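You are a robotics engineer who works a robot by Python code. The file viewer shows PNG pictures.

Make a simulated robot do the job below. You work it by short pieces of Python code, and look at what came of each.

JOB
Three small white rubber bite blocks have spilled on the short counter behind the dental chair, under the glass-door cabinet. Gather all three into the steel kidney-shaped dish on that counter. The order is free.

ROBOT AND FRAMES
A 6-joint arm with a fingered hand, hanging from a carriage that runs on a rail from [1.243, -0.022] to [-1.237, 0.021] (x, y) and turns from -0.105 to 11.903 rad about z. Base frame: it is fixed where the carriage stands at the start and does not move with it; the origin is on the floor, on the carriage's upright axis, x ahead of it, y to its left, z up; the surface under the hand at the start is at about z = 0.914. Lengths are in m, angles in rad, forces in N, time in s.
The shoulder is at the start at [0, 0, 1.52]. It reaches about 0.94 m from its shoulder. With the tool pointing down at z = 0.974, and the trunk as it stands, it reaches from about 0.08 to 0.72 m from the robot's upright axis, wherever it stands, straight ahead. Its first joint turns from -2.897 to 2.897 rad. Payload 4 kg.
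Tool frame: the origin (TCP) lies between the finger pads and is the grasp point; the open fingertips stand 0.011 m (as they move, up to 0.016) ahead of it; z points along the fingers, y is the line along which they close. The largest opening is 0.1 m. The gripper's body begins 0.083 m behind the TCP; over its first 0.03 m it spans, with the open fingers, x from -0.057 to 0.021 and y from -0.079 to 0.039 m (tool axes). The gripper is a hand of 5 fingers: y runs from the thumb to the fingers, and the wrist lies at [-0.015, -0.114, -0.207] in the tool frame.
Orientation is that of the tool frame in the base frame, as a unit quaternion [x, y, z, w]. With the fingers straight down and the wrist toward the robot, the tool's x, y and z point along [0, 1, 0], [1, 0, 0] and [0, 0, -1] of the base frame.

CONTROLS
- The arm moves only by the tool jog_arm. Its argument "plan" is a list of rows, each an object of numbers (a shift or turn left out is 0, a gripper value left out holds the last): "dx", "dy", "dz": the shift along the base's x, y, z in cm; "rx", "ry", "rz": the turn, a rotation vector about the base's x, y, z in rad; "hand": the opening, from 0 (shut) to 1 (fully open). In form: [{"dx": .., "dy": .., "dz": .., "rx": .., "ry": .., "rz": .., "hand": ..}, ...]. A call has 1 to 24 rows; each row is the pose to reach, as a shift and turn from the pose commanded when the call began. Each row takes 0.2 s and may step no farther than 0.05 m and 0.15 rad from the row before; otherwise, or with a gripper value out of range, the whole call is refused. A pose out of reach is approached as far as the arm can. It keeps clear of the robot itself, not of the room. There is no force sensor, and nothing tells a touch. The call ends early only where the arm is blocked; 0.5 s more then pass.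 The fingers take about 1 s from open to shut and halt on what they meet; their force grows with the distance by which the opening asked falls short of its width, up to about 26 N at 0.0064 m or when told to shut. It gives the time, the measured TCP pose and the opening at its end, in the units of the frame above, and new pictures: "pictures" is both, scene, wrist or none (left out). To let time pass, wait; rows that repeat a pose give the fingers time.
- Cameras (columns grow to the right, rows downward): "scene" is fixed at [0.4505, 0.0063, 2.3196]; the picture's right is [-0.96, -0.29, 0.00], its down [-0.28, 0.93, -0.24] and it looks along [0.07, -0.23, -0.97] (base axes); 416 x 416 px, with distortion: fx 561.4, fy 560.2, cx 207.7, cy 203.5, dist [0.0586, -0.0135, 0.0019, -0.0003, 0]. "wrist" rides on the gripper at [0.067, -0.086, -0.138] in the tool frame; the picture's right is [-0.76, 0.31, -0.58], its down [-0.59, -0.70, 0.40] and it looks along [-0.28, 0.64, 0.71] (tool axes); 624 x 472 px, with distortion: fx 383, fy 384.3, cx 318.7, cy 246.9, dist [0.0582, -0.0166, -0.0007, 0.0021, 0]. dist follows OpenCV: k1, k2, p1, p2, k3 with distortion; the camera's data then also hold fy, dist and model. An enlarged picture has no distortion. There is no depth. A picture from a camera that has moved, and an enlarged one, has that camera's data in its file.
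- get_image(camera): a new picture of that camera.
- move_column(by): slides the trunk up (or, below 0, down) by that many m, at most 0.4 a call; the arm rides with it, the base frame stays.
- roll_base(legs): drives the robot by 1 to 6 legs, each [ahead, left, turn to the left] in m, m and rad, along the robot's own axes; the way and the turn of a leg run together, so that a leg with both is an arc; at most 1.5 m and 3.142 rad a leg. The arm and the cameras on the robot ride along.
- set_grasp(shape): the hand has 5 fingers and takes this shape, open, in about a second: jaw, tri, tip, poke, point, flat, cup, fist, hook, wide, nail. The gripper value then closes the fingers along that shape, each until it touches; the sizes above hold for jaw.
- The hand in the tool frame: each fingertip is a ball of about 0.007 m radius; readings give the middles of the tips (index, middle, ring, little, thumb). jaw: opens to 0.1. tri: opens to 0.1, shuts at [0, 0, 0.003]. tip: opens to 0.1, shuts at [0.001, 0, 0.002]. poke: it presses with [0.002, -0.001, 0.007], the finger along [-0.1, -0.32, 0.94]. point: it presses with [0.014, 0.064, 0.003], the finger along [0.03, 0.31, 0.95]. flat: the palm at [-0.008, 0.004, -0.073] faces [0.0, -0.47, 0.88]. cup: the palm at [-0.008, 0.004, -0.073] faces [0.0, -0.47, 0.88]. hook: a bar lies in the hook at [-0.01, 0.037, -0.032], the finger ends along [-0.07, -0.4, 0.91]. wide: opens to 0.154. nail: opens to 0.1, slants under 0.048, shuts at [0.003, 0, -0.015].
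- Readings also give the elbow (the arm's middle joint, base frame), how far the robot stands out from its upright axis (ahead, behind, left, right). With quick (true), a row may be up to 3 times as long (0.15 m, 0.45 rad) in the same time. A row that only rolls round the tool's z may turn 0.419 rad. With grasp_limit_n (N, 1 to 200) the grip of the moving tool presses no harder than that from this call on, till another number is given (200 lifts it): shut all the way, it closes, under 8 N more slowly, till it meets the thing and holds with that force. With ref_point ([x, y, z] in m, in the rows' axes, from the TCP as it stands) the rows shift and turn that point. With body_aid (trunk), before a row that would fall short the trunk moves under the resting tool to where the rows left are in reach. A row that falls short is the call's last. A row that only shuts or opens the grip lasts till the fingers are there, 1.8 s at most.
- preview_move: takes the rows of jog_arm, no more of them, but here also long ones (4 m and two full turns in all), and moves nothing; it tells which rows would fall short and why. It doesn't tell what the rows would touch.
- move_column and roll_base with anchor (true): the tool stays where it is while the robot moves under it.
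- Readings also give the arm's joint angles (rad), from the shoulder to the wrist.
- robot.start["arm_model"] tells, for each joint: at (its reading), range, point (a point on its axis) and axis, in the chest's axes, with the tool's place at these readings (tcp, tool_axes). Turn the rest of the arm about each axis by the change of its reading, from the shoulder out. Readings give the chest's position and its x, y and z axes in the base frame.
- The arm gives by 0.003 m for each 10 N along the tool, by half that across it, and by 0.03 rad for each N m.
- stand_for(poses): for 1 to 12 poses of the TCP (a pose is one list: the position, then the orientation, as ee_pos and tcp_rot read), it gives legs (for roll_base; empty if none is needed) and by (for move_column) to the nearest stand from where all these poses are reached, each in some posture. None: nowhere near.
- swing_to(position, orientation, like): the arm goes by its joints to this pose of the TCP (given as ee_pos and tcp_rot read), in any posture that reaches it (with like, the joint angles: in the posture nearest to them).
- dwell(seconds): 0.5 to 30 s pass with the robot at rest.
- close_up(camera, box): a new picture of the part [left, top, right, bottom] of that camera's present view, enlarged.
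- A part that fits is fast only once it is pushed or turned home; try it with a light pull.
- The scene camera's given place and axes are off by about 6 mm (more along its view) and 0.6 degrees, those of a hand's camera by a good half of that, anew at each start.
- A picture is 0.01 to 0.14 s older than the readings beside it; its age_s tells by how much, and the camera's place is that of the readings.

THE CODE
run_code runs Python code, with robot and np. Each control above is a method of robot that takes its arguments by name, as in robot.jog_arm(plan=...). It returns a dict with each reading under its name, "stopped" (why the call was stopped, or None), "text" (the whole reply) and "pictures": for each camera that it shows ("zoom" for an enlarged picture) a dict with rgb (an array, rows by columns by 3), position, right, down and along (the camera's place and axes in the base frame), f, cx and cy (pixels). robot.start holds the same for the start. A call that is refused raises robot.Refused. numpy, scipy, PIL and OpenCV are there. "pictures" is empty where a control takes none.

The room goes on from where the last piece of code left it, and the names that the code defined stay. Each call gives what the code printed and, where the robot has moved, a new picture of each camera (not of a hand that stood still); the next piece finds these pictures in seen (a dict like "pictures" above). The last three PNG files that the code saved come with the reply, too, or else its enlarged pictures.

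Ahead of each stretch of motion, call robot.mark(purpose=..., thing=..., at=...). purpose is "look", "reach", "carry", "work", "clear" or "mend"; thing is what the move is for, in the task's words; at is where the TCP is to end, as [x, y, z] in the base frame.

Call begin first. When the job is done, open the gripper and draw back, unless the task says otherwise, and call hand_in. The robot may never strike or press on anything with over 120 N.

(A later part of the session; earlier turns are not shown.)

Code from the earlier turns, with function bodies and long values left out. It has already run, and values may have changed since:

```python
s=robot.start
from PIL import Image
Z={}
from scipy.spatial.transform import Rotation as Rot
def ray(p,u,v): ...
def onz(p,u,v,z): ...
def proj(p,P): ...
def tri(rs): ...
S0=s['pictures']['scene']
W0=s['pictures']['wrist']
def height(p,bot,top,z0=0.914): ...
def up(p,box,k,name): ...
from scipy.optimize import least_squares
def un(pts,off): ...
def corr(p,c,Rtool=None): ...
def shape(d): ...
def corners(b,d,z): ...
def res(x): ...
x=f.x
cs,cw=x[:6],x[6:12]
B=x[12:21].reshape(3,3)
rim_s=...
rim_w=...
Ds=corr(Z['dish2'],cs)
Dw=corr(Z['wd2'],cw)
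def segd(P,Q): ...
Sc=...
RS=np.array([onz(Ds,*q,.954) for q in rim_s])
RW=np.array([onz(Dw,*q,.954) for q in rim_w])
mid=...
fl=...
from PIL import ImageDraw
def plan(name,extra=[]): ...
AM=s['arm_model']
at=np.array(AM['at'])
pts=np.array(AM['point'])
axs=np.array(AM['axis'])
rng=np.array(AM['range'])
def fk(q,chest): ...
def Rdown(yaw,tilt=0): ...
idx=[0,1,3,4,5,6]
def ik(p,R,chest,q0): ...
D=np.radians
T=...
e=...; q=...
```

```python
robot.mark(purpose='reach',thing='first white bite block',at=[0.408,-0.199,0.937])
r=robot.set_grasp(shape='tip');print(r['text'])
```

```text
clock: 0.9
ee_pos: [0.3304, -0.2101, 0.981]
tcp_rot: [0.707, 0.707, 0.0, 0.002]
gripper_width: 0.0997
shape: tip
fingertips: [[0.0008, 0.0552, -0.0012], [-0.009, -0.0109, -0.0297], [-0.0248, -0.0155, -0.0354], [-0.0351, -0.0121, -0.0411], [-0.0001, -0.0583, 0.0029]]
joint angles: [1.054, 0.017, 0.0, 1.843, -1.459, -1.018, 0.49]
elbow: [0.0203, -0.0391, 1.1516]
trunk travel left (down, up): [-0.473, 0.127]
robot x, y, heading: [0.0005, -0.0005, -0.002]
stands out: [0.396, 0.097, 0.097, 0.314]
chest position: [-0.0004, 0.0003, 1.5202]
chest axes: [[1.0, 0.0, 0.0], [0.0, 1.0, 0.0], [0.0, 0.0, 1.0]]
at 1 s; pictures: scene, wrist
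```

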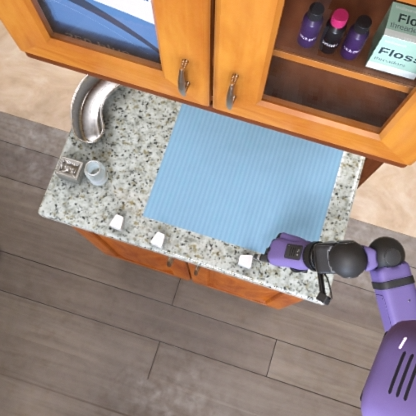

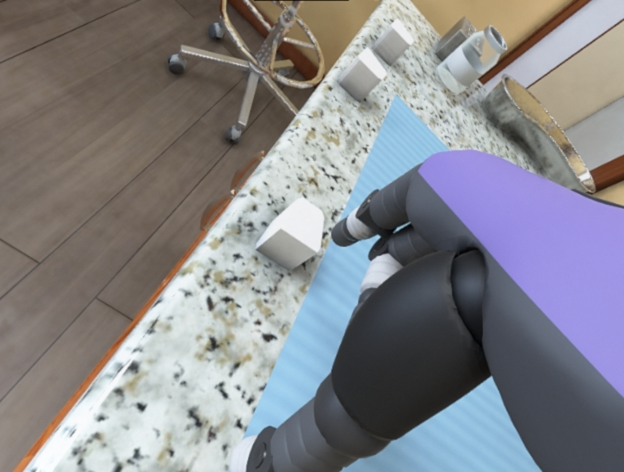

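```python
def Rt(yaw,roll=0):  # roll>0: top of the hand leans to tool +x
    return Rdown(D(yaw))@Rot.from_rotvec([0,-D(roll),0]).as_matrix()
print(Rt(0,10)[:,2])
def sol(p,R,ch):
    best=None
    for q1,q5 in((.8,0),(1.2,-1)):
        q0=at.copy();q0[0]=q1;q0[4]=q5;q0[6]=0
        q,e=ik(np.array(p),R,ch,q0)
        if best is None or e<best[1]-1e-5:best=(q,e)
    return best
T={'b2':([.6286,-.189,.937],-7.7),'b2up':([.66,-.23,.995],-15),'b3':([.7406,-.202,.937],-5.5),'b3up':([.74,-.22,.995],-8),'far':([.897,-.547,.94],-100),'mid':([.913,-.49,.94],-70),'near':([.897,-.433,.94],-55)}
for cz in(1.52,1.44):
  for roll in(0,12):
    for cx in(.38,.44,.5):
        ch=np.array([cx,-.0175*cx,cz]);print('cx',cx,'cz',cz,'roll',roll)
        for n,(p,yw) in T.items():
            q,e=sol(p,Rt(yw,roll),ch);_,_,P,A=fk(q,ch)
            print('   ',n,q[idx].round(2),round(e,4),'elb',P[3].round(2),'j5',P[4].round(2))
```

```text
0.53 -0.54  0.63] 0.0612 elb [ 0.64 -0.2   1.33] j5 [ 0.8  -0.33  1.19]
    mid [ 0.63  0.92  0.2   0.36 -0.49  0.31] 0.0161 elb [ 0.64 -0.19  1.32] j5 [ 0.8  -0.32  1.18]
    near [ 0.62  0.6   0.81  0.28 -0.77  0.07] 0.0 elb [ 0.58 -0.15  1.24] j5 [ 0.77 -0.29  1.16]
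cx 0.44 cz 1.52 roll 0
    b2 [ 1.56 -0.34  1.99 -1.47 -0.94  0.08] 0.0099 elb [0.44 0.08 1.16] j5 [ 0.44 -0.17  1.14]
    b2up [ 1.41 -0.24  2.12 -1.47 -1.    0.43] 0.0154 elb [0.43 0.04 1.15] j5 [ 0.47 -0.2   1.19]
    b3 [ 1.08 -0.16  1.85 -1.13 -0.98  0.18] 0.0 elb [0.43 0.01 1.15] j5 [ 0.55 -0.21  1.14]
    b3up [ 1.13 -0.07  1.99 -1.47 -1.04  0.58] 0.0033 elb [ 0.45 -0.02  1.15] j5 [ 0.55 -0.24  1.2 ]
    far [ 0.69  0.94  0.17  0.59 -0.56  0.57] 0.0311 elb [ 0.69 -0.21  1.33] j5 [ 0.85 -0.35  1.18]
    mid [ 0.68  0.67  0.68  0.43 -0.73  0.15] 0.0 elb [ 0.64 -0.17  1.25] j5 [ 0.83 -0.32  1.16]
    near [ 0.69  0.42  1.11  0.26 -0.89  0.02] 0.0 elb [ 0.58 -0.13  1.2 ] j5 [ 0.77 -0.28  1.15]
cx 0.5 cz 1.52 roll 0
    b2 [ 1.79 -0.44  2.04 -1.47 -0.98 -0.15] 0.0353 elb [0.53 0.11 1.17] j5 [ 0.47 -0.13  1.14]
    b2up [ 1.63 -0.36  2.18 -1.47 -0.98  0.22] 0.0355 elb [0.51 0.09 1.16] j5 [ 0.49 -0.17  1.19]
    b3 [ 1.34 -0.22  1.91 -1.4  -0.95  0.2 ] 0.0 elb [0.49 0.03 1.15] j5 [ 0.55 -0.21  1.14]
    b3up [ 1.32 -0.22  2.09 -1.47 -0.99  0.4 ] 0.0194 elb [0.49 0.03 1.15] j5 [ 0.55 -0.21  1.19]
    far [ 0.73  0.92  0.16  0.65 -0.59  0.5 ] 0.0034 elb [ 0.74 -0.22  1.33] j5 [ 0.89 -0.36  1.18]
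    mid [ 0.75  0.48  1.02  0.43 -0.86  0.05] 0.0 elb [ 0.65 -0.15  1.21] j5 [ 0.83 -0.32  1.15]
    near [ 0.79  0.28  1.33  0.18 -0.96 -0.01] 0.0 elb [ 0.6  -0.11  1.17] j5 [ 0.77 -0.28  1.14]
cx 0.38 cz 1.52 roll 12
    b2 [ 1.03 -0.43  2.04 -0.66 -0.93 -0.3 ] 0.0 elb [0.32 0.1  1.17] j5 [ 0.45 -0.12  1.14]
    b2up [ 0.94 -0.3   2.14 -0.63 -1.13 -0.09] 0.0 elb [0.34 0.05 1.15] j5 [ 0.48 -0.15  1.18]
    b3 [ 0.64 -0.19  1.86 -0.32 -0.99 -0.29] 0.0 elb [0.35 0.01 1.15] j5 [ 0.56 -0.14  1.14]
    b3up [ 0.72 -0.14  2.   -0.49 -1.16 -0.13] 0.0 elb [0.37 0.   1.15] j5 [ 0.56 -0.16  1.18]
    far [ 0.64  0.97  0.17  0.61 -0.58  0.49] 0.0858 elb [ 0.64 -0.2   1.34] j5 [ 0.81 -0.33  1.2 ]
    mid [ 0.58  0.93  0.19  0.51 -0.5   0.16] 0.036 elb [ 0.65 -0.18  1.33] j5 [ 0.82 -0.29  1.19]
    near [ 0.52  0.73  0.57  0.55 -0.67 -0.11] 0.0 elb [ 0.62 -0.14  1.27] j5 [ 0.82 -0.26  1.16]
cx 0.44 cz 1.52 roll 12
    b2 [ 1.51 -0.49  2.08 -1.13 -0.9  -0.31] 0.0 elb [0.43 0.13 1.17] j5 [ 0.45 -0.12  1.14]
    b2up [ 1.31 -0.35  2.2  -1.12 -1.06  0.07] 0.0 elb [0.42 0.08 1.16] j5 [ 0.48 -0.16  1.19]
    b3 [ 0.85 -0.31  1.96 -0.54 -0.97 -0.28] 0.0 elb [0.39 0.05 1.16] j5 [ 0.56 -0.14  1.14]
    b3up [ 0.95 -0.24  2.1  -0.84 -1.12  0.01] 0.0 elb [0.41 0.04 1.15] j5 [ 0.55 -0.17  1.19]
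    far [ 0.67  0.96  0.15  0.68 -0.6   0.42] 0.0568 elb [ 0.7  -0.21  1.34] j5 [ 0.86 -0.34  1.19]
    mid [ 0.6   0.92  0.18  0.59 -0.53  0.1 ] 0.0046 elb [ 0.7  -0.19  1.32] j5 [ 0.87 -0.3   1.18]
    near [ 0.57  0.5   0.98  0.6  -0.82 -0.26] 0.0 elb [ 0.62 -0.12  1.21] j5 [ 0.82 -0.25  1.15]
cx 0.5 cz 1.52 roll 12
    b2 [ 1.94 -0.51  2.09 -1.47 -0.92 -0.39] 0.012 elb [0.55 0.13 1.18] j5 [ 0.46 -0.1   1.14]
    b2up [ 1.67 -0.39  2.24 -1.47 -0.97  0.08] 0.0063 elb [0.51 0.1  1.16] j5 [ 0.49 -0.15  1.2 ]
    b3 [ 1.17 -0.4   2.03 -0.86 -0.93 -0.27] 0.0 elb [0.46 0.09 1.16] j5 [ 0.56 -0.14  1.14]
    b3up [ 1.26 -0.3   2.17 -1.25 -1.05  0.13] 0.0 elb [0.48 0.06 1.15] j5 [ 0.55 -0.18  1.19]
    far [ 0.7   0.94  0.14  0.75 -0.62  0.36] 0.03 elb [ 0.75 -0.22  1.33] j5 [ 0.9  -0.35  1.18]
    mid [ 0.64  0.6   0.8   0.71 -0.77 -0.16] 0.0 elb [ 0.69 -0.15  1.24] j5 [ 0.88 -0.3   1.16]
    near [ 0.63  0.34  1.24  0.6  -0.9  -0.34] 0.0 elb [ 0.63 -0.1   1.18] j5 [ 0.83 -0.25  1.15]
cx 0.38 cz 1.44 roll 0
    b2 [ 1.24 -0.27  2.21 -1.47 -1.02  0.49] 0.0226 elb [0.36 0.05 1.07] j5 [ 0.44 -0.18  1.13]
    b2up [ 0.61 -0.04  2.27  1.36 -1.78 -1.63] 0.0 elb [ 0.4  -0.02  1.07] j5 [ 0.58 -0.14  1.19]
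    b3 [ 0.93  0.05  1.95 -1.47 -1.11  0.74] 0.0014 elb [ 0.41 -0.05  1.07] j5 [ 0.56 -0.25  1.14]
    b3up [ 0.47  0.13  2.08  1.45 -1.77 -1.72] 0.0 elb [ 0.46 -0.05  1.08] j5 [ 0.65 -0.15  1.2 ]
    far [ 0.63  1.07  0.15  0.66 -0.65  0.53] 0.0354 elb [ 0.66 -0.21  1.29] j5 [ 0.84 -0.34  1.17]
    mid [ 0.61  0.84  0.62  0.54 -0.83  0.1 ] 0.0 elb [ 0.63 -0.18  1.22] j5 [ 0.83 -0.32  1.15]
    near [ 0.6   0.57  1.11  0.42 -1.03 -0.08] 0.0 elb [ 0.57 -0.14  1.15] j5 [ 0.78 -0.28  1.14]
cx 0.44 cz 1.44 roll 0
    b2 [ 1.47 -0.41  2.29 -1.47 -0.99  0.27] 0.0408 elb [0.43 0.11 1.08] j5 [ 0.45 -0.14  1.12]
    b2up [ 0.77 -0.14  2.37  1.33 -1.88 -1.73] 0.0 elb [0.43 0.   1.07] j5 [ 0.59 -0.15  1.19]
    b3 [ 1.09 -0.11  2.09 -1.47 -1.05  0.6 ] 0.015 elb [ 0.44 -0.    1.07] j5 [ 0.55 -0.22  1.13]
    b3up [ 0.58 -0.    2.23  1.35 -1.84 -1.7 ] 0.0 elb [ 0.47 -0.03  1.07] j5 [ 0.66 -0.15  1.19]
    far [ 0.66  1.07  0.13  0.74 -0.68  0.45] 0.0063 elb [ 0.71 -0.22  1.29] j5 [ 0.88 -0.35  1.17]
    mid [ 0.66  0.63  1.01  0.62 -0.98 -0.07] 0.0 elb [ 0.64 -0.16  1.16] j5 [ 0.84 -0.31  1.14]
    near [ 0.67  0.42  1.36  0.41 -1.12 -0.14] 0.0 elb [ 0.59 -0.12  1.12] j5 [ 0.78 -0.28  1.13]
cx 0.5 cz 1.44 roll 0
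    b2 [ 1.69 -0.52  2.34 -1.47 -1.02  0.05] 0.0636 elb [0.52 0.14 1.1 ] j5 [ 0.49 -0.11  1.12]
    b2up [ 0.99 -0.22  2.43  1.29 -2.   -1.88] 0.0 elb [0.48 0.03 1.07] j5 [ 0.6  -0.16  1.19]
    b3 [ 1.28 -0.27  2.19 -1.47 -1.    0.42] 0.0301 elb [0.48 0.05 1.07] j5 [ 0.55 -0.19  1.12]
    b3up [ 0.72 -0.11  2.34  1.31 -1.92 -1.78] 0.0 elb [ 0.5  -0.01  1.07] j5 [ 0.66 -0.15  1.19]
    far [ 0.7   0.79  0.71  0.97 -0.89  0.1 ] 0.0 elb [ 0.72 -0.2   1.2 ] j5 [ 0.91 -0.35  1.15]
    mid [ 0.72  0.49  1.26  0.65 -1.07 -0.18] 0.0 elb [ 0.66 -0.15  1.13] j5 [ 0.84 -0.31  1.14]
    near [ 0.76  0.29  1.55  0.32 -1.19 -0.14] 0.0 elb [ 0.6  -0.11  1.1 ] j5 [ 0.78 -0.28  1.13]
cx 0.38 cz 1.44 roll 12
    b2 [ 1.18 -0.33  2.28 -1.29 -1.1   0.27] 0.0 elb [0.35 0.07 1.08] j5 [ 0.44 -0.16  1.13]
    b2up [ 0.44 -0.11  2.34  1.35 -1.51 -1.62] 0.0 elb [ 0.38 -0.01  1.07] j5 [ 0.58 -0.1   1.19]
    b3 [ 0.73 -0.13  2.07 -0.7  -1.22  0.04] 0.0 elb [0.37 0.   1.07] j5 [ 0.55 -0.16  1.12]
    b3up [ 0.33  0.08  2.15  1.47 -1.52 -1.75] 0.0014 elb [ 0.44 -0.03  1.07] j5 [ 0.65 -0.1   1.2 ]
    far [ 0.61  1.09  0.13  0.74 -0.68  0.38] 0.0625 elb [ 0.66 -0.2   1.3 ] j5 [ 0.85 -0.33  1.18]
    mid [ 0.54  1.06  0.16  0.65 -0.63  0.05] 0.0099 elb [ 0.67 -0.18  1.29] j5 [ 0.86 -0.3   1.17]
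    near [ 0.49  0.67  0.93  0.76 -0.92 -0.37] 0.0 elb [ 0.61 -0.13  1.17] j5 [ 0.83 -0.25  1.14]
cx 0.44 cz 1.44 roll 12
    b2 [ 1.51 -0.45  2.35 -1.47 -0.99  0.13] 0.0114 elb [0.43 0.12 1.09] j5 [ 0.45 -0.13  1.13]
    b2up [ 0.56 -0.2   2.45  1.47 -1.59 -1.83] 0.0002 elb [0.41 0.01 1.07] j5 [ 0.59 -0.1   1.2 ]
    b3 [ 0.98 -0.22  2.17 -1.11 -1.16  0.24] 0.0 elb [0.42 0.03 1.07] j5 [ 0.55 -0.18  1.13]
    b3up [ 0.41 -0.06  2.3   1.44 -1.57 -1.78] 0.0 elb [ 0.45 -0.01  1.07] j5 [ 0.65 -0.1   1.19]
    far [ 0.64  1.09  0.11  0.83 -0.7   0.3 ] 0.0343 elb [ 0.72 -0.21  1.3 ] j5 [ 0.89 -0.34  1.17]
    mid [ 0.57  0.78  0.73  0.86 -0.86 -0.26] 0.0 elb [ 0.68 -0.16  1.2 ] j5 [ 0.89 -0.3   1.15]
    near [ 0.54  0.51  1.22  0.85 -1.01 -0.53] 0.0 elb [ 0.62 -0.12  1.13] j5 [ 0.84 -0.25  1.14]
cx 0.5 cz 1.44 roll 12
    b2 [ 1.79 -0.57  2.38 -1.47 -0.98 -0.14] 0.0365 elb [0.54 0.16 1.11] j5 [ 0.48 -0.09  1.13]
    b2up [ 0.78 -0.28  2.52  1.47 -1.72 -2.  ] 0.0024 elb [0.45 0.04 1.07] j5 [ 0.61 -0.11  1.2 ]
    b3 [ 1.26 -0.28  2.26 -1.47 -1.06  0.34] 0.0015 elb [0.48 0.06 1.07] j5 [ 0.55 -0.18  1.14]
    b3up [ 0.53 -0.17  2.42  1.47 -1.65 -1.9 ] 0.0001 elb [0.48 0.   1.07] j5 [ 0.66 -0.11  1.2 ]
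    far [ 0.67  1.08  0.09  0.91 -0.71  0.22] 0.0081 elb [ 0.77 -0.22  1.3 ] j5 [ 0.94 -0.36  1.17]
    mid [ 0.62  0.6   1.06  0.97 -0.95 -0.46] 0.0 elb [ 0.7  -0.15  1.16] j5 [ 0.9  -0.3   1.14]
    near [ 0.6   0.38  1.44  0.89 -1.08 -0.65] 0.0 elb [ 0.64 -0.1   1.11] j5 [ 0.85 -0.25  1.13]
at 1 s; pictures: none, as the robot has not moved
```

```python
_,_,P,A=fk(at,np.array([0,0,1.52]))
H=corr(robot.close_up(camera='scene',box=[276,200,416,340])['pictures']['zoom'],cs)
im=Image.fromarray(H['rgb']).resize((832,832),Image.BICUBIC);d=ImageDraw.Draw(im)
for i,c in((3,'red'),(4,'lime'),(5,'yellow'),(6,'cyan')):
    for t in np.arange(-.1,.101,.02):
        u=proj(H,P[i]+t*A[i])*2;rr=5 if abs(t)<1e-6 else 2;d.ellipse([u[0]-rr,u[1]-rr,u[0]+rr,u[1]+rr],fill=c)
im.save('a.png');print(H['f']*2/1.14,'px/m')
for cx in(.42,.44,.46):
  for roll in(6,9):
    ch=np.array([cx,-.0175*cx,1.52]);print(cx,roll)
    for n,(p,yw) in {'b2':([.6286,-.189,.937],-7.7),'b2up':([.635,-.2,.975],-7.7),'b3':([.7406,-.202,.937],-5.5),'mid':([.912,-.483,.94],-62),'midup':([.912,-.483,.995],-62),'near':([.894,-.427,.94],-55)}.items():
        q,e=sol(p,Rt(yw,roll),ch);_,_,P_,A_=fk(q,ch);print('   ',n,q[idx].round(2),round(e,4),P_[3].round(2),P_[4].round(2))
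```

```text
2935.0877192982457 px/m
0.42 6
    b2 [ 1.44 -0.39  2.03 -1.26 -0.94 -0.06] 0.0 [0.41 0.1  1.16] [ 0.44 -0.15  1.14]
    b2up [ 1.42 -0.31  2.13 -1.47 -0.98  0.22] 0.0024 [0.41 0.07 1.16] [ 0.45 -0.18  1.18]
    b3 [ 0.91 -0.21  1.89 -0.77 -1.   -0.05] 0.0 [0.4  0.02 1.15] [ 0.55 -0.17  1.14]
    mid [ 0.64  0.76  0.52  0.44 -0.66  0.03] 0.0 [ 0.65 -0.18  1.28] [ 0.83 -0.31  1.17]
    midup [ 0.63  0.69  0.83  0.56 -0.87 -0.13] 0.0 [ 0.63 -0.16  1.26] [ 0.83 -0.31  1.21]
    near [ 0.6   0.49  1.    0.46 -0.85 -0.12] 0.0 [ 0.59 -0.12  1.21] [ 0.8  -0.26  1.15]
0.42 9
    b2 [ 1.39 -0.43  2.05 -1.11 -0.93 -0.19] 0.0 [0.4  0.11 1.17] [ 0.44 -0.13  1.14]
    b2up [ 1.41 -0.35  2.15 -1.37 -0.99  0.11] 0.0 [0.4  0.08 1.16] [ 0.45 -0.16  1.18]
    b3 [ 0.84 -0.24  1.91 -0.62 -0.99 -0.17] 0.0 [0.38 0.03 1.15] [ 0.55 -0.16  1.14]
    mid [ 0.62  0.82  0.39  0.48 -0.6   0.01] 0.0 [ 0.66 -0.18  1.29] [ 0.84 -0.31  1.17]
    midup [ 0.6   0.72  0.77  0.62 -0.84 -0.18] 0.0 [ 0.64 -0.16  1.27] [ 0.85 -0.3   1.21]
    near [ 0.57  0.51  0.96  0.54 -0.83 -0.18] 0.0 [ 0.6  -0.12  1.21] [ 0.81 -0.25  1.15]
0.44 6
    b2 [ 1.57 -0.39  2.03 -1.4  -0.93 -0.05] 0.0 [0.44 0.1  1.16] [ 0.44 -0.15  1.14]
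    b2up [ 1.51 -0.36  2.15 -1.47 -0.97  0.14] 0.0093 [0.43 0.09 1.16] [ 0.45 -0.16  1.18]
    b3 [ 0.99 -0.24  1.92 -0.86 -0.99 -0.04] 0.0 [0.41 0.04 1.15] [ 0.55 -0.17  1.14]
    mid [ 0.66  0.66  0.7   0.45 -0.74 -0.02] 0.0 [ 0.64 -0.17  1.25] [ 0.83 -0.31  1.16]
    midup [ 0.64  0.62  0.95  0.58 -0.92 -0.17] 0.0 [ 0.64 -0.16  1.24] [ 0.84 -0.31  1.2 ]
    near [ 0.62  0.43  1.09  0.46 -0.88 -0.14] 0.0 [ 0.59 -0.12  1.2 ] [ 0.8  -0.26  1.15]
0.44 9
    b2 [ 1.55 -0.44  2.06 -1.27 -0.92 -0.18] 0.0 [0.44 0.12 1.17] [ 0.44 -0.13  1.14]
    b2up [ 1.52 -0.37  2.16 -1.47 -0.96  0.1 ] 0.0021 [0.44 0.09 1.16] [ 0.45 -0.16  1.18]
    b3 [ 0.92 -0.28  1.94 -0.7  -0.98 -0.16] 0.0 [0.4  0.04 1.15] [ 0.55 -0.16  1.14]
    mid [ 0.63  0.7   0.63  0.51 -0.71 -0.06] 0.0 [ 0.66 -0.17  1.26] [ 0.84 -0.3   1.16]
    midup [ 0.62  0.65  0.89  0.65 -0.89 -0.23] 0.0 [ 0.65 -0.16  1.25] [ 0.85 -0.3   1.2 ]
    near [ 0.59  0.45  1.06  0.54 -0.86 -0.21] 0.0 [ 0.6  -0.12  1.2 ] [ 0.81 -0.25  1.15]
0.46 6
    b2 [ 1.69 -0.41  2.04 -1.47 -0.93 -0.09] 0.0046 [0.47 0.1  1.16] [ 0.44 -0.15  1.14]
    b2up [ 1.59 -0.4   2.16 -1.47 -0.96  0.05] 0.0168 [0.46 0.1  1.16] [ 0.46 -0.15  1.17]
    b3 [ 1.08 -0.27  1.94 -0.95 -0.98 -0.04] 0.0 [0.43 0.05 1.15] [ 0.55 -0.17  1.14]
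    mid [ 0.68  0.59  0.83  0.46 -0.79 -0.06] 0.0 [ 0.64 -0.16  1.23] [ 0.83 -0.31  1.16]
    midup [ 0.66  0.57  1.04  0.59 -0.95 -0.21] 0.0 [ 0.64 -0.15  1.23] [ 0.84 -0.3   1.2 ]
    near [ 0.64  0.38  1.18  0.45 -0.91 -0.16] 0.0 [ 0.6  -0.11  1.19] [ 0.8  -0.26  1.15]
0.46 9
    b2 [ 1.71 -0.44  2.06 -1.43 -0.92 -0.17] 0.0 [0.48 0.11 1.17] [ 0.44 -0.14  1.14]
    b2up [ 1.61 -0.41  2.18 -1.47 -0.95  0.01] 0.0098 [0.47 0.11 1.16] [ 0.45 -0.15  1.18]
    b3 [ 1.01 -0.31  1.97 -0.79 -0.97 -0.16] 0.0 [0.42 0.06 1.15] [ 0.55 -0.16  1.14]
    mid [ 0.65  0.62  0.78  0.53 -0.76 -0.11] 0.0 [ 0.65 -0.16  1.24] [ 0.84 -0.3   1.16]
    midup [ 0.64  0.59  1.    0.67 -0.92 -0.28] 0.0 [ 0.65 -0.15  1.23] [ 0.85 -0.3   1.2 ]
    near [ 0.61  0.4   1.15  0.54 -0.89 -0.24] 0.0 [ 0.61 -0.11  1.19] [ 0.81 -0.25  1.15]
at 1 s; pictures: a.png
```

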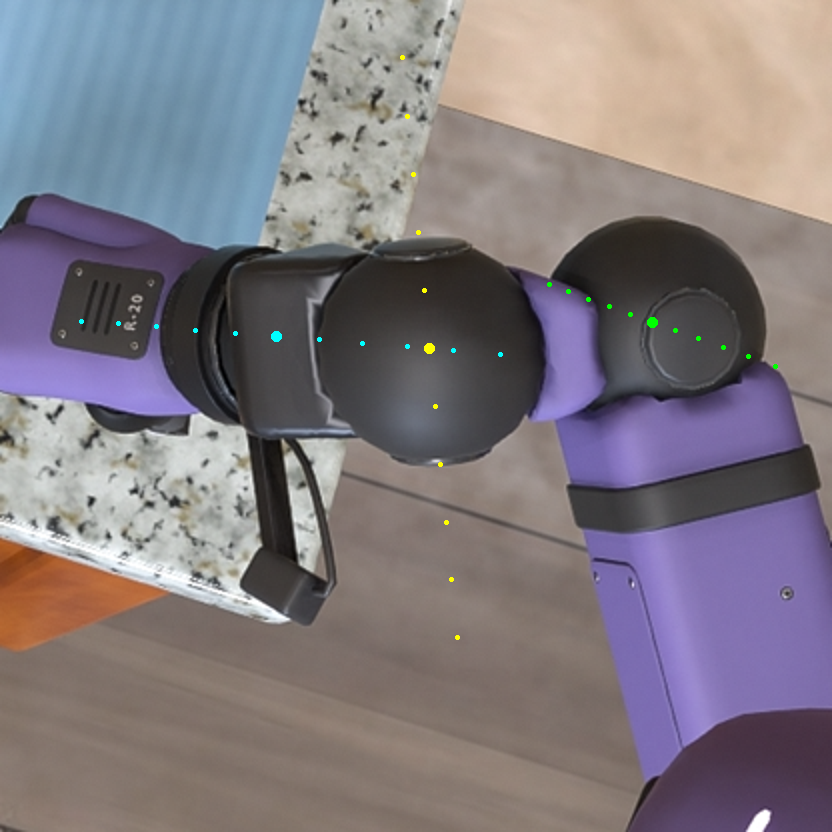

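```python
from scipy.interpolate import PchipInterpolator
last=r
def pose(r): return np.array(r['ee_pos']),Rot.from_quat(r['tcp_rot']).as_matrix()
def yawroll(R):
    yaw=np.degrees(np.arctan2(R[1,1],R[0,1])); M=Rdown(D(yaw)).T@R
    return yaw,-np.degrees(Rot.from_matrix(M).as_rotvec()[1])
def rows(wps,hand0=None,vmax=.04,wmax=.13,n=None,endslow=True,start=None):
    # wps: (x,y,z,yaw,roll,hand)
    p0,R0=start or pose(last); y0,r0=yawroll(R0)
    W=np.array([[*p0,y0,r0,hand0 if hand0 is not None else 0]]+[[*w[:5],w[5] if len(w)>5 else 0] for w in wps],float)
    dl=np.maximum(np.linalg.norm(np.diff(W[:,:3],axis=0),axis=1)/vmax,np.linalg.norm(np.diff(D(W[:,3:5]),axis=0),axis=1)/wmax)
    t=np.r_[0,np.cumsum(np.maximum(dl,.2))];F=PchipInterpolator(t,W)
    for N in range(n or 2,60):
        v=np.ones(N);ramp=[.35,.7];
        for i,a in enumerate(ramp): v[min(i,N-1)]=min(v[min(i,N-1)],a)
        for i,a in enumerate([.2,.45,.75]): v[max(N-1-i,0)]=min(v[max(N-1-i,0)],a)
        Q=F(np.cumsum(v)/v.sum()*t[-1]);QQ=np.r_[W[:1],Q]
        if np.linalg.norm(np.diff(QQ[:,:3],axis=0),axis=1).max()<=vmax*1.15 and np.linalg.norm(np.diff(D(QQ[:,3:5]),axis=0),axis=1).max()<=wmax*1.1: break
    out=[]
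    for q in Q:
        rv=Rot.from_matrix(Rt(q[3],q[4])@R0.T).as_rotvec();dp=(q[:3]-p0)*100
        row=dict(dx=dp[0],dy=dp[1],dz=dp[2],rx=rv[0],ry=rv[1],rz=rv[2])
        if hand0 is not None: row['hand']=float(np.clip(q[5],0,1))
        out.append({k:round(float(v_),4) for k,v_ in row.items()})
    return out,Q
def show(r):
    p,R=pose(r);print('stopped',r['stopped'],'t',r['clock'],'p',p,'yaw/roll',np.round(yawroll(R),1),'w',r['gripper_width'],'q',r['joint angles'],'base',r['robot x, y, heading'],'chest',r['chest position']);print(r['fingertips'][0],r['fingertips'][4])
def overlay(pic,blocks,name,c=None,k=2,z0=.9147):
    cam=corr(pic,c) if c is not None else pic
    im=Image.fromarray(pic['rgb']);im=im.resize((im.width*k,im.height*k),Image.BICUBIC);d=ImageDraw.Draw(im)
    for b in blocks:
        for z in(z0,z0+.0324):
            d.polygon([tuple((proj(cam,p)+.5)*k-.5) for p in corners(b,x[21:28],z)],outline='red')
    im.save(name)
pl,Q=rows([(.385,-.202,.978,4,0,.72),(.405,-.199,.962,5.9,0,.6),(.4077,-.1987,.938,5.9,0,.58)],hand0=1,vmax=.025)
print(Q);pv=robot.preview_move(plan=pl);print(pv['text'])
```

```text
[[ 0.3422 -0.2084  0.9809  0.7651  0.112   0.9436]
 [ 0.3639 -0.2051  0.98    2.3065  0.034   0.8343]
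 [ 0.3918 -0.201   0.9756  4.6392  0.      0.6809]
 [ 0.4058 -0.1989  0.9585  5.9     0.      0.5942]
 [ 0.4075 -0.1987  0.9449  5.9     0.      0.5816]
 [ 0.4077 -0.1987  0.938   5.9     0.      0.58  ]]
every row is in reach
fingertips at the last pose, as now bent (base frame): [[0.463, -0.192, 0.938], [0.399, -0.209, 0.968], [0.396, -0.224, 0.973], [0.399, -0.235, 0.979], [0.351, -0.205, 0.935]]
at 1 s; pictures: scene, wrist
```

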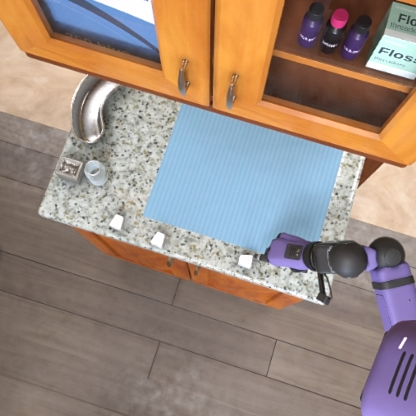

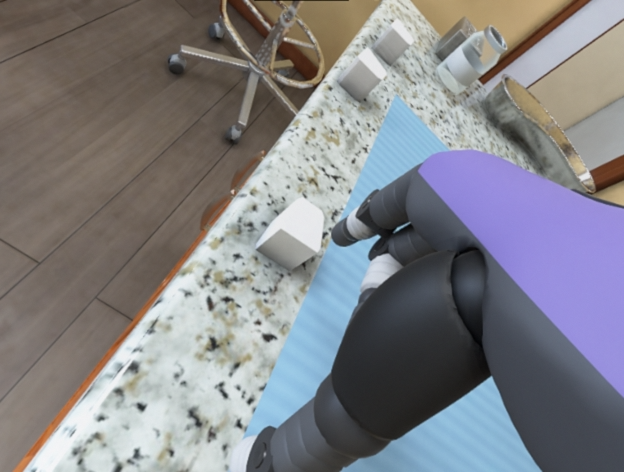

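```python
last=robot.jog_arm(plan=pl,pictures='wrist');show(last)
def wcorr(pic):
    # camera correction found at the start, carried along with the hand
    Rn=np.c_[pic['right'],pic['down'],pic['along']];Ro=np.c_[W0['right'],W0['down'],W0['along']];M=Rn@Ro.T
    return np.r_[M@cw[:3],M@cw[3:]]
wp=last['pictures']['wrist'];overlay(wp,B,'a.png',wcorr(wp))
```

```text
stopped None t 2.6 p [ 0.4087 -0.1979  0.9383] yaw/roll [ 5.7 -0. ] w 0.0601 q [0.829, 0.103, 0.0, 1.566, -1.047, -0.984, 0.145] base [0.0005, -0.0005, -0.002] chest [-0.0004, 0.0003, 1.5202]
[-0.0007, 0.0346, 0.0034] [0.0004, -0.0377, 0.0033]
at 3 s; pictures: scene, wrist, a.png
```

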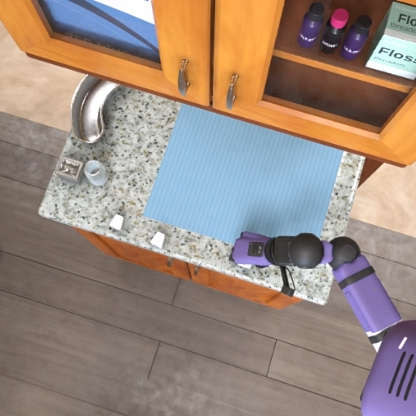

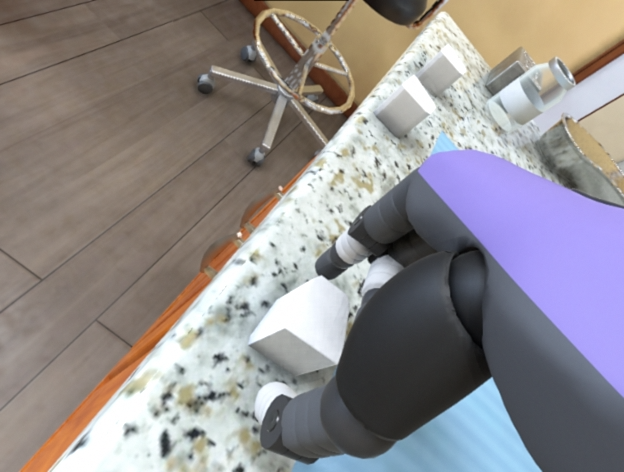

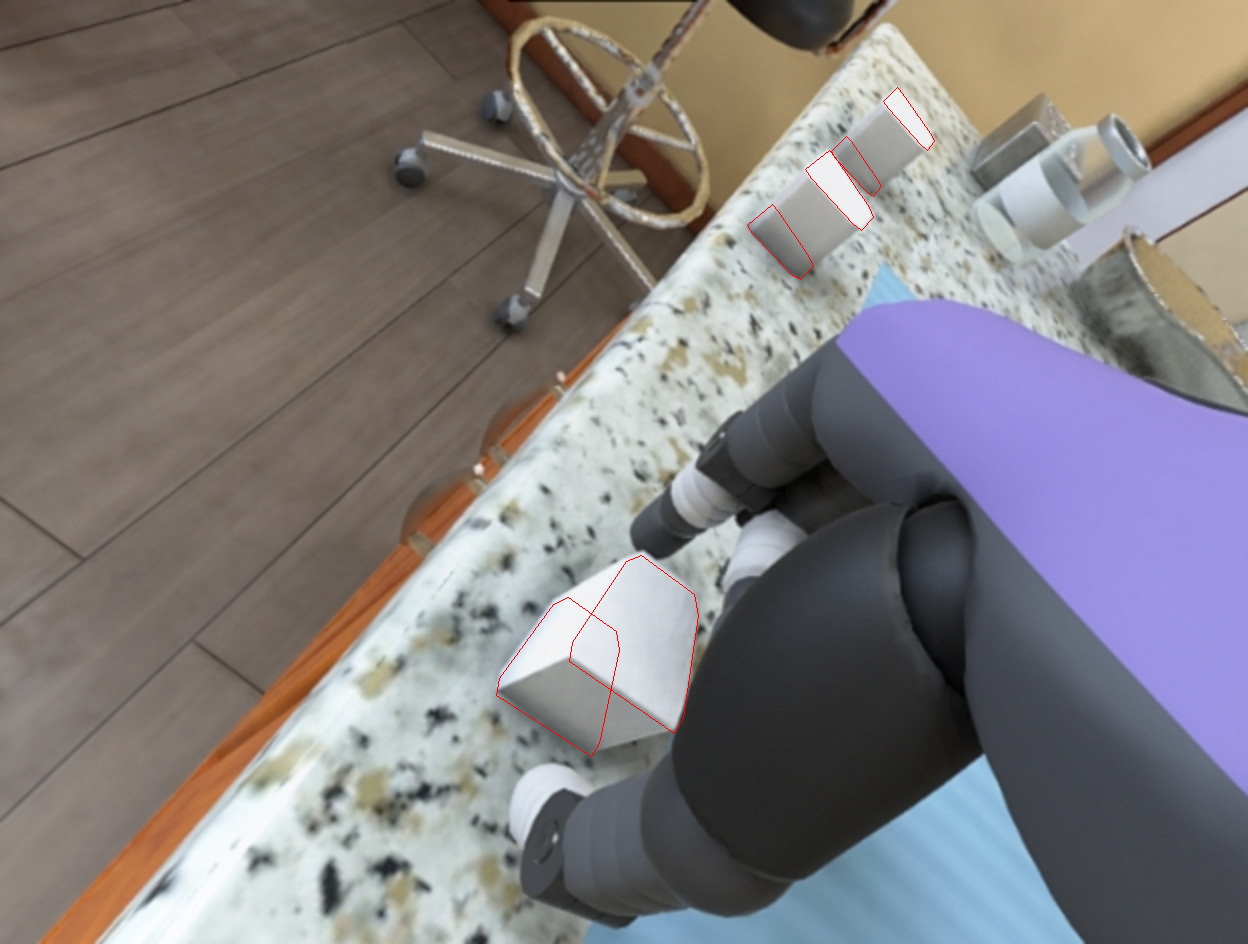

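```python
last=robot.jog_arm(plan=[{'hand':0}],grasp_limit_n=10,pictures='wrist');show(last)
wp=last['pictures']['wrist'];overlay(wp,B,'a.png',wcorr(wp))
```

```text
stopped None t 4.5 p [ 0.409  -0.1977  0.9384] yaw/roll [ 5.7 -0. ] w 0.0295 q [0.827, 0.103, 0.0, 1.567, -1.045, -0.984, 0.145] base [0.0005, -0.0005, -0.002] chest [-0.0004, 0.0003, 1.5202]
[0.0015, 0.0177, 0.0033] [-0.0003, -0.0251, 0.0039]
at 4 s; pictures: scene, wrist, a.png
```

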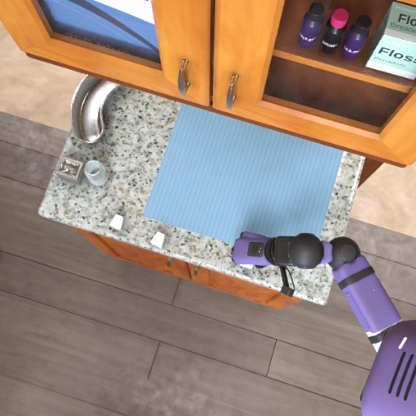

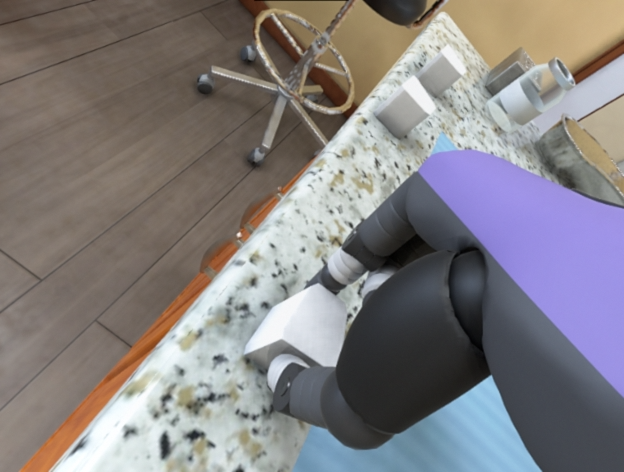

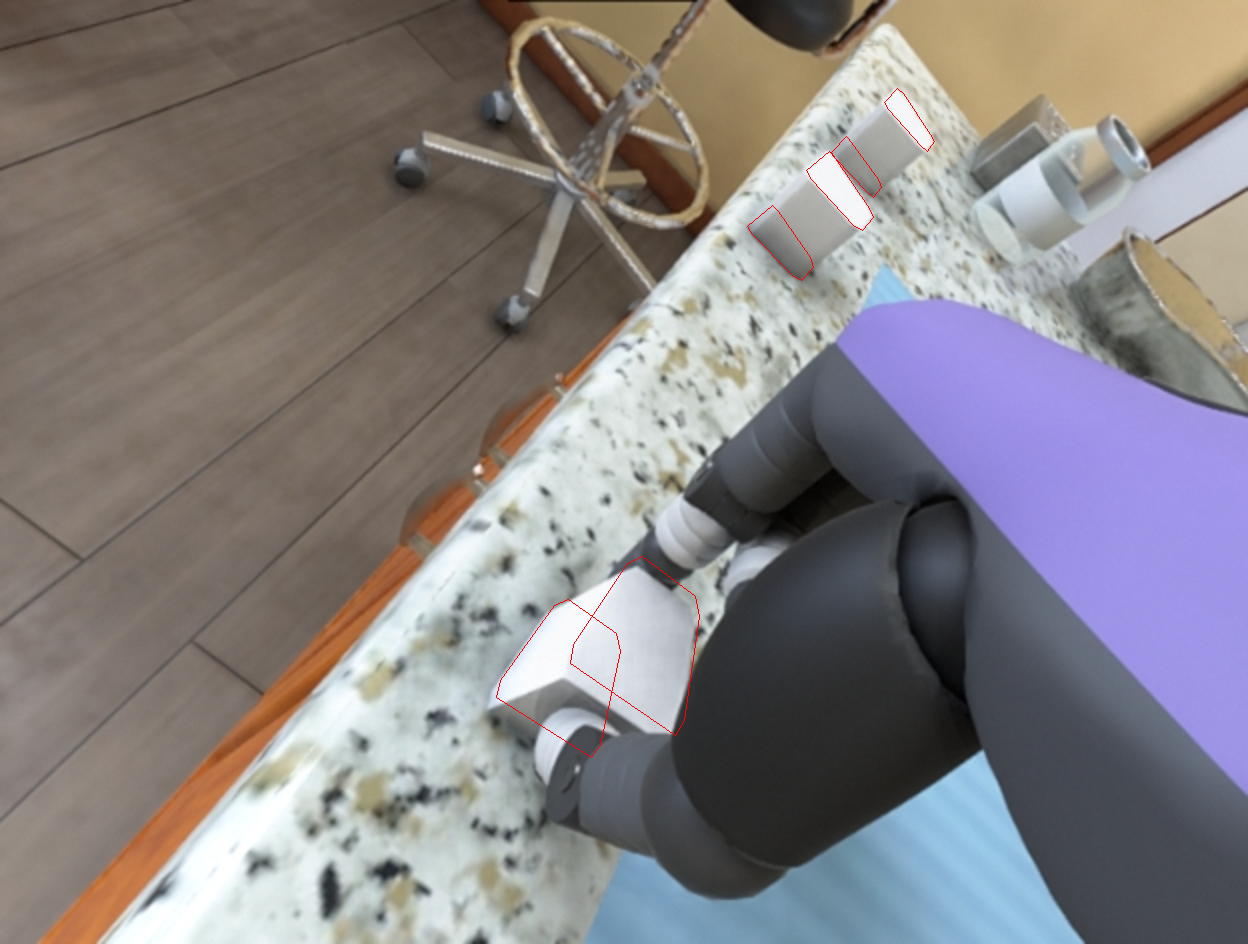

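```python
robot.mark(purpose='carry',thing='first bite block to the steel kidney dish',at=[0.899,-0.544,0.942])
pl,Q=rows([(.408,-.200,.965,5,0),(.385,-.25,.997,-14,0),(.32,-.36,1.0,-50,0),(.26,-.43,1.0,-80,0)])
print(Q);pv=robot.preview_move(plan=pl);print(pv['text'])
ch=np.array([.62,-.011,1.52])
for p,yw in(([.88,-.44,1.0],-80),([.899,-.544,.99],-108),([.899,-.544,.94],-108)):
    q,e=sol(p,Rt(yw),ch);print(q[idx],e,fk(q,ch)[2][3:6])
if 'every row is in reach' in pv['text']:
    last=robot.jog_arm(plan=pl,pictures='wrist');show(last)
```

```text
[[  0.4088  -0.1983   0.9519   5.5125  -0.0068   0.    ]
 [  0.4073  -0.2015   0.9693   4.4791   0.       0.    ]
 [  0.4014  -0.2149   0.9841  -0.6429   0.       0.    ]
 [  0.3925  -0.2345   0.9938  -8.2527   0.       0.    ]
 [  0.3832  -0.2535   0.9972 -15.2428   0.       0.    ]
 [  0.3734  -0.2722   0.9982 -21.4694   0.       0.    ]
 [  0.3626  -0.2919   0.9989 -27.6961   0.       0.    ]
 [  0.351   -0.312    0.9994 -33.9227   0.       0.    ]
 [  0.339   -0.3316   0.9998 -40.1494   0.       0.    ]
 [  0.3269  -0.3501   1.     -46.3761   0.       0.    ]
 [  0.315   -0.3668   1.     -52.6027   0.       0.    ]
 [  0.3029  -0.3825   1.     -58.8294   0.       0.    ]
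 [  0.2906  -0.3975   1.     -65.056    0.       0.    ]
 [  0.278   -0.4116   1.     -71.2827   0.       0.    ]
 [  0.2684  -0.4217   1.     -75.9527   0.       0.    ]
 [  0.2626  -0.4275   1.     -78.7547   0.       0.    ]
 [  0.26    -0.43     1.     -80.       0.       0.    ]]
every row is in reach
fingertips at the last pose, as now bent (base frame): [[0.264, -0.448, 0.996], [0.248, -0.42, 1.035], [0.233, -0.418, 1.043], [0.224, -0.421, 1.052], [0.255, -0.406, 0.997]]
[ 0.7932  0.1476  1.7131  0.945  -1.1361 -0.3952] 4.271979800596026e-13 [[ 0.6843 -0.0763  1.1584]
 [ 0.8597 -0.2545  1.1939]
 [ 0.8454 -0.3302  1.207 ]]
[ 0.8137  0.5502  1.06    1.1187 -0.9431 -0.059 ] 1.1183002396506269e-11 [[ 0.7753 -0.1752  1.2232]
 [ 0.9477 -0.3577  1.1956]
 [ 0.92   -0.4308  1.197 ]]
[ 0.8287  0.5383  0.9095  0.9285 -0.8576  0.1639] 3.258952401132192e-13 [[ 0.7704 -0.1749  1.2206]
 [ 0.9348 -0.3542  1.1527]
 [ 0.9201 -0.4308  1.147 ]]
stopped None t 8.5 p [ 0.2596 -0.4294  1.0001] yaw/roll [-79.8   0. ] w 0.0302 q [0.796, 0.147, 0.0, 1.71, 0.932, -1.133, -0.389] base [0.0005, -0.0005, -0.002] chest [-0.0003, 0.0003, 1.5202]
[0.0001, 0.0163, 0.003] [-0.0003, -0.0251, 0.0039]
at 8 s; pictures: scene, wrist
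```

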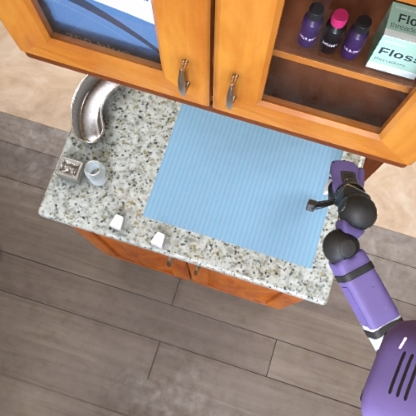

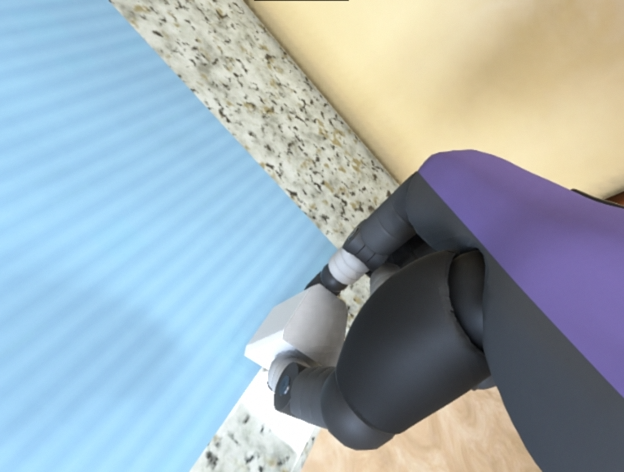

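```python
wp=last['pictures']['wrist'];c=corr(wp,wcorr(wp))
print('back edge',onz(c,245,2,.9147),onz(c,395,183,.9147),'mat back',onz(c,110,0,.9147),onz(c,335,245,.9147))
last=robot.roll_base(legs=[[0.62,-0.0095,0]]);show(last);print(last['text'])
```

```text
back edge [ 0.4621 -0.7029  0.9147] [ 0.2308 -0.6932  0.9147] mat back [ 0.4895 -0.5666  0.9147] [ 0.2459 -0.5612  0.9147]
stopped None t 12.1 p [ 0.8974 -0.4356  0.9996] yaw/roll [-78.7   0.2] w 0.0302 q [0.796, 0.148, 0.0, 1.709, 0.934, -1.134, -0.391] base [0.6266, -0.0143, 0.017] chest [0.6294, -0.0106, 1.5206]
[0.0001, 0.0163, 0.003] [-0.0003, -0.0251, 0.0039]
clock: 12.1
ee_pos: [0.8974, -0.4356, 0.9996]
tcp_rot: [0.995, 0.098, -0.002, 0.001]
gripper_width: 0.0302
shape: tip
fingertips: [[0.0001, 0.0163, 0.003], [-0.008, -0.0145, -0.0497], [-0.0235, -0.0189, -0.0555], [-0.0317, -0.0171, -0.0627], [-0.0003, -0.0251, 0.0039]]
joint angles: [0.796, 0.148, 0.0, 1.709, 0.934, -1.134, -0.391]
elbow: [0.6938, -0.074, 1.1585]
trunk travel left (down, up): [-0.473, 0.127]
robot x, y, heading: [0.6266, -0.0143, 0.017]
stands out: [0.326, 0.1, 0.1, 0.475]
chest position: [0.6294, -0.0106, 1.5206]
chest axes: [[0.9998, 0.0177, 0.0], [-0.0177, 0.9998, 0.0001], [0.0, -0.0001, 1.0]]
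at 12 s; pictures: scene, wrist
```

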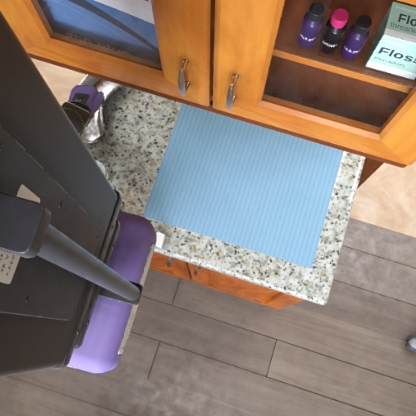

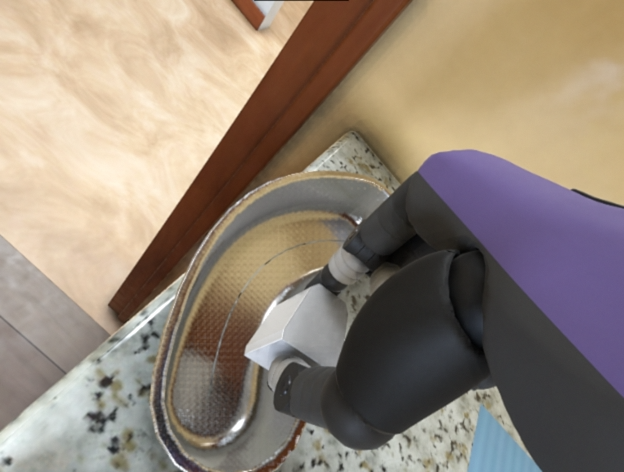

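```python
wp=last['pictures'].get('wrist') or seen['wrist'];c=corr(wp,wcorr(wp))
def dish_overlay(wp,name,blocks=[],k=2,sh=np.zeros(3)):
    c=corr(wp,wcorr(wp));im=Image.fromarray(wp['rgb']);im=im.resize((im.width*k,im.height*k),Image.BICUBIC);d=ImageDraw.Draw(im)
    T=lambda p:tuple((proj(c,np.array(p)+sh)+.5)*k-.5)
    d.line([T(p) for p in RS],fill='red');d.line([T(p) for p in RW],fill='blue');d.line([T(p) for p in mid],fill='lime')
    for b,z0 in blocks:
        for z in(z0,z0+.0324): d.polygon([T(p) for p in corners(b,x[21:28],z)],outline='magenta')
    im.save(name)
p,R=pose(last);bc=p+R@np.array([0,-.0042,0])
dish_overlay(wp,'a.png',[((bc[0],bc[1],D(yawroll(R)[0])),p[2]-.0237)])
```

```text
at 12 s; pictures: a.png
```

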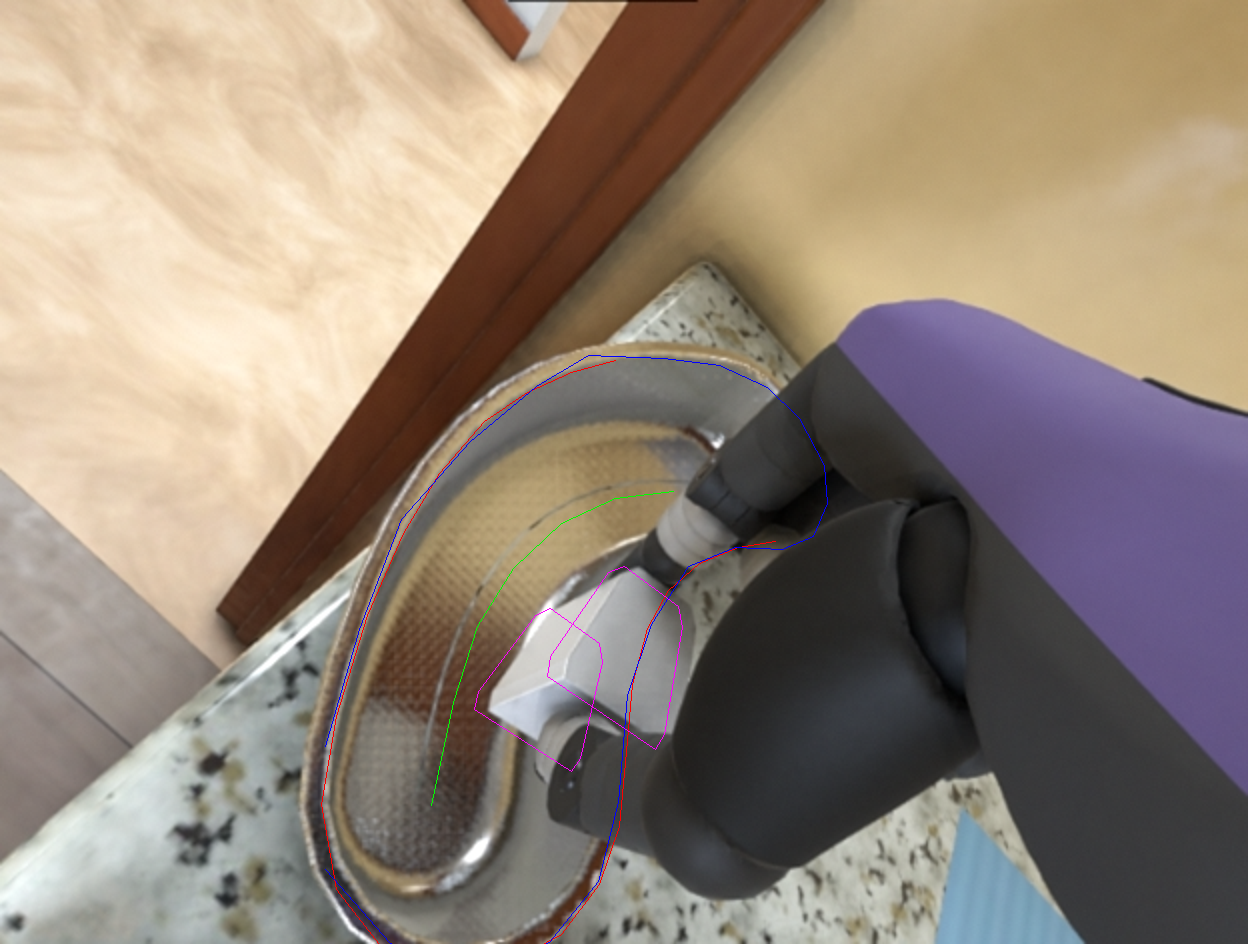

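```python
def bp(c,pp,z,k=2): return np.array([onz(c,(u+.5)/k-.5,(v+.5)/k-.5,z) for u,v in pp])
m2=bp(c,[(428,770),(445,660),(480,590),(535,525),(610,487),(680,480)],.917);print(m2)
r2=bp(c,[(330,890),(307,800),(322,690),(367,560),(420,472),(500,387),(600,348),(690,351),(760,378),(603,860),(575,910),(540,938)],.954);print(r2)
f2=bp(c,[(345,770),(375,650),(430,545),(520,455),(620,428),(690,437),(420,888),(365,860),(480,860),(508,780),(520,660),(580,575)],.918);print(f2)
ff=least_squares(lambda v:segd(r2[:,:2]-v,np.r_[RS[:16,:2][::-1],RW[-7:-4,:2][::-1],RW[4:-7,:2][::-1]]),[0.002,0.]);print('shift',ff.x,ff.fun)
# block in the hand
hb=[(0,1,(565,680)),(0,0,(490,711)),(3,1,(637,567)),(1,1,(567,655)),(4,1,(691,611))]
def held(c,hb,p,R,yaw0,k=2):
    def rr(v):
        C=corners([0,0,0],x[21:28],0);out=[]
        for i,top,uv in hb:
            q=C[i]+[0,0,.0162 if top else -.0162];Pw=p+v[:3]+Rot.from_rotvec(v[3:]).apply(Rot.from_euler('z',yaw0).apply(q))
            out+=list((proj(c,Pw)+.5)*k-.5-uv)
        return np.r_[np.array(out)/3,v[3:]/.15,(v[2]+.0075)/.003]
    f=least_squares(rr,np.zeros(6));print('centre in tool',R.T@f.x[:3],'rot in tool deg',np.degrees(R.T@f.x[3:]),f.fun.round(1));return f.x
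hv=held(c,hb,p,R,D(yawroll(R)[0]))
z=robot.close_up(camera='wrist',box=[225,260,375,410])
```

```text
[[ 0.8936 -0.4181  0.917 ]
 [ 0.9103 -0.4446  0.917 ]
 [ 0.9166 -0.4698  0.917 ]
 [ 0.9175 -0.5035  0.917 ]
 [ 0.9057 -0.5422  0.917 ]
 [ 0.8846 -0.5741  0.917 ]]
[[ 0.9027 -0.3752  0.954 ]
 [ 0.9186 -0.3844  0.954 ]
 [ 0.9324 -0.4023  0.954 ]
 [ 0.947  -0.4319  0.954 ]
 [ 0.9549 -0.4609  0.954 ]
 [ 0.9587 -0.5035  0.954 ]
 [ 0.9468 -0.5506  0.954 ]
 [ 0.9224 -0.589   0.954 ]
 [ 0.8929 -0.613   0.954 ]
 [ 0.8516 -0.4183  0.954 ]
 [ 0.852  -0.4049  0.954 ]
 [ 0.8565 -0.3951  0.954 ]]
[[ 0.9114 -0.4037  0.918 ]
 [ 0.9276 -0.4319  0.918 ]
 [ 0.9381 -0.4681  0.918 ]
 [ 0.9388 -0.5199  0.918 ]
 [ 0.9184 -0.5678  0.918 ]
 [ 0.8928 -0.5965  0.918 ]
 [ 0.8762 -0.3951  0.918 ]
 [ 0.8924 -0.3915  0.918 ]
 [ 0.8666 -0.4098  0.918 ]
 [ 0.8729 -0.4311  0.918 ]
 [ 0.8922 -0.4614  0.918 ]
 [ 0.8937 -0.5016  0.918 ]]
shift [0.0042 0.0003] [0.     0.     0.0009 0.0016 0.0007 0.002  0.     0.002  0.0011 0.0028
 0.003  0.0018]
centre in tool [-0.0032 -0.0027  0.0073] rot in tool deg [ 0.4079 -0.2169  0.1888] [-0.3 -0.9 -0.2  0.   0.3  0.6  0.2  0.9 -0.  -0.7  0.   0.  -0.   0.1]
at 12 s; pictures: 028_zoom.png
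```

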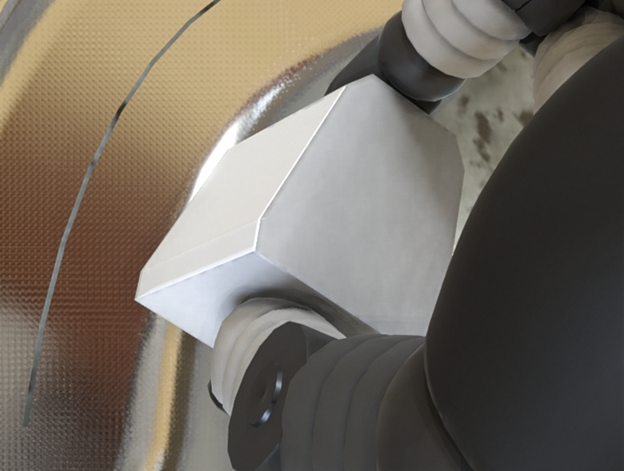

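```python
robot.mark(purpose='carry',thing='first bite block into the steel kidney dish',at=[0.904,-0.550,0.941])
pl,Q=rows([(.906,-.51,.994,-99,0),(.9042,-.548,.972,-111.5,0),(.9042,-.55,.941,-112,0)],vmax=.025)
print(Q);pv=robot.preview_move(plan=pl);print(pv['text'])
if 'every row is in reach' in pv['text']:
    last=robot.jog_arm(plan=pl,pictures='wrist');show(last)
    wp=last['pictures']['wrist'];p,R=pose(last);bc=p+R@np.array([-.0032,-.0027,0])
    dish_overlay(wp,'a.png',[((bc[0]-.0042,bc[1],D(yawroll(R)[0])),p[2]-.0235)],sh=np.array([.0042,0,0]))
```

```text
[[   0.8991   -0.4442    0.9995  -80.8793    0.1979    0.    ]
 [   0.9019   -0.4611    0.999   -85.1926    0.122     0.    ]
 [   0.9048   -0.4842    0.9972  -91.4678    0.0393    0.    ]
 [   0.906    -0.5062    0.9946  -97.8582    0.001     0.    ]
 [   0.9053   -0.5304    0.9875 -105.6088    0.        0.    ]
 [   0.9042   -0.5478    0.973  -111.4293    0.        0.    ]
 [   0.9042   -0.5495    0.9581 -111.8693    0.        0.    ]
 [   0.9042   -0.5499    0.9465 -111.9869    0.        0.    ]
 [   0.9042   -0.55      0.941  -112.        0.        0.    ]]
every row is in reach
fingertips at the last pose, as now bent (base frame): [[0.897, -0.566, 0.938], [0.902, -0.534, 0.99], [0.889, -0.525, 0.996], [0.88, -0.523, 1.004], [0.913, -0.528, 0.938]]
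stopped None t 14.4 p [ 0.9039 -0.5514  0.9414] yaw/roll [-111.9   -0.1] w 0.0302 q [0.853, 0.581, 0.0, 0.834, 0.953, -0.846, 0.211] base [0.6269, -0.0143, 0.017] chest [0.6299, -0.0107, 1.5207]
[0.0001, 0.0163, 0.003] [-0.0003, -0.0251, 0.0039]
at 14 s; pictures: scene, wrist, a.png
```

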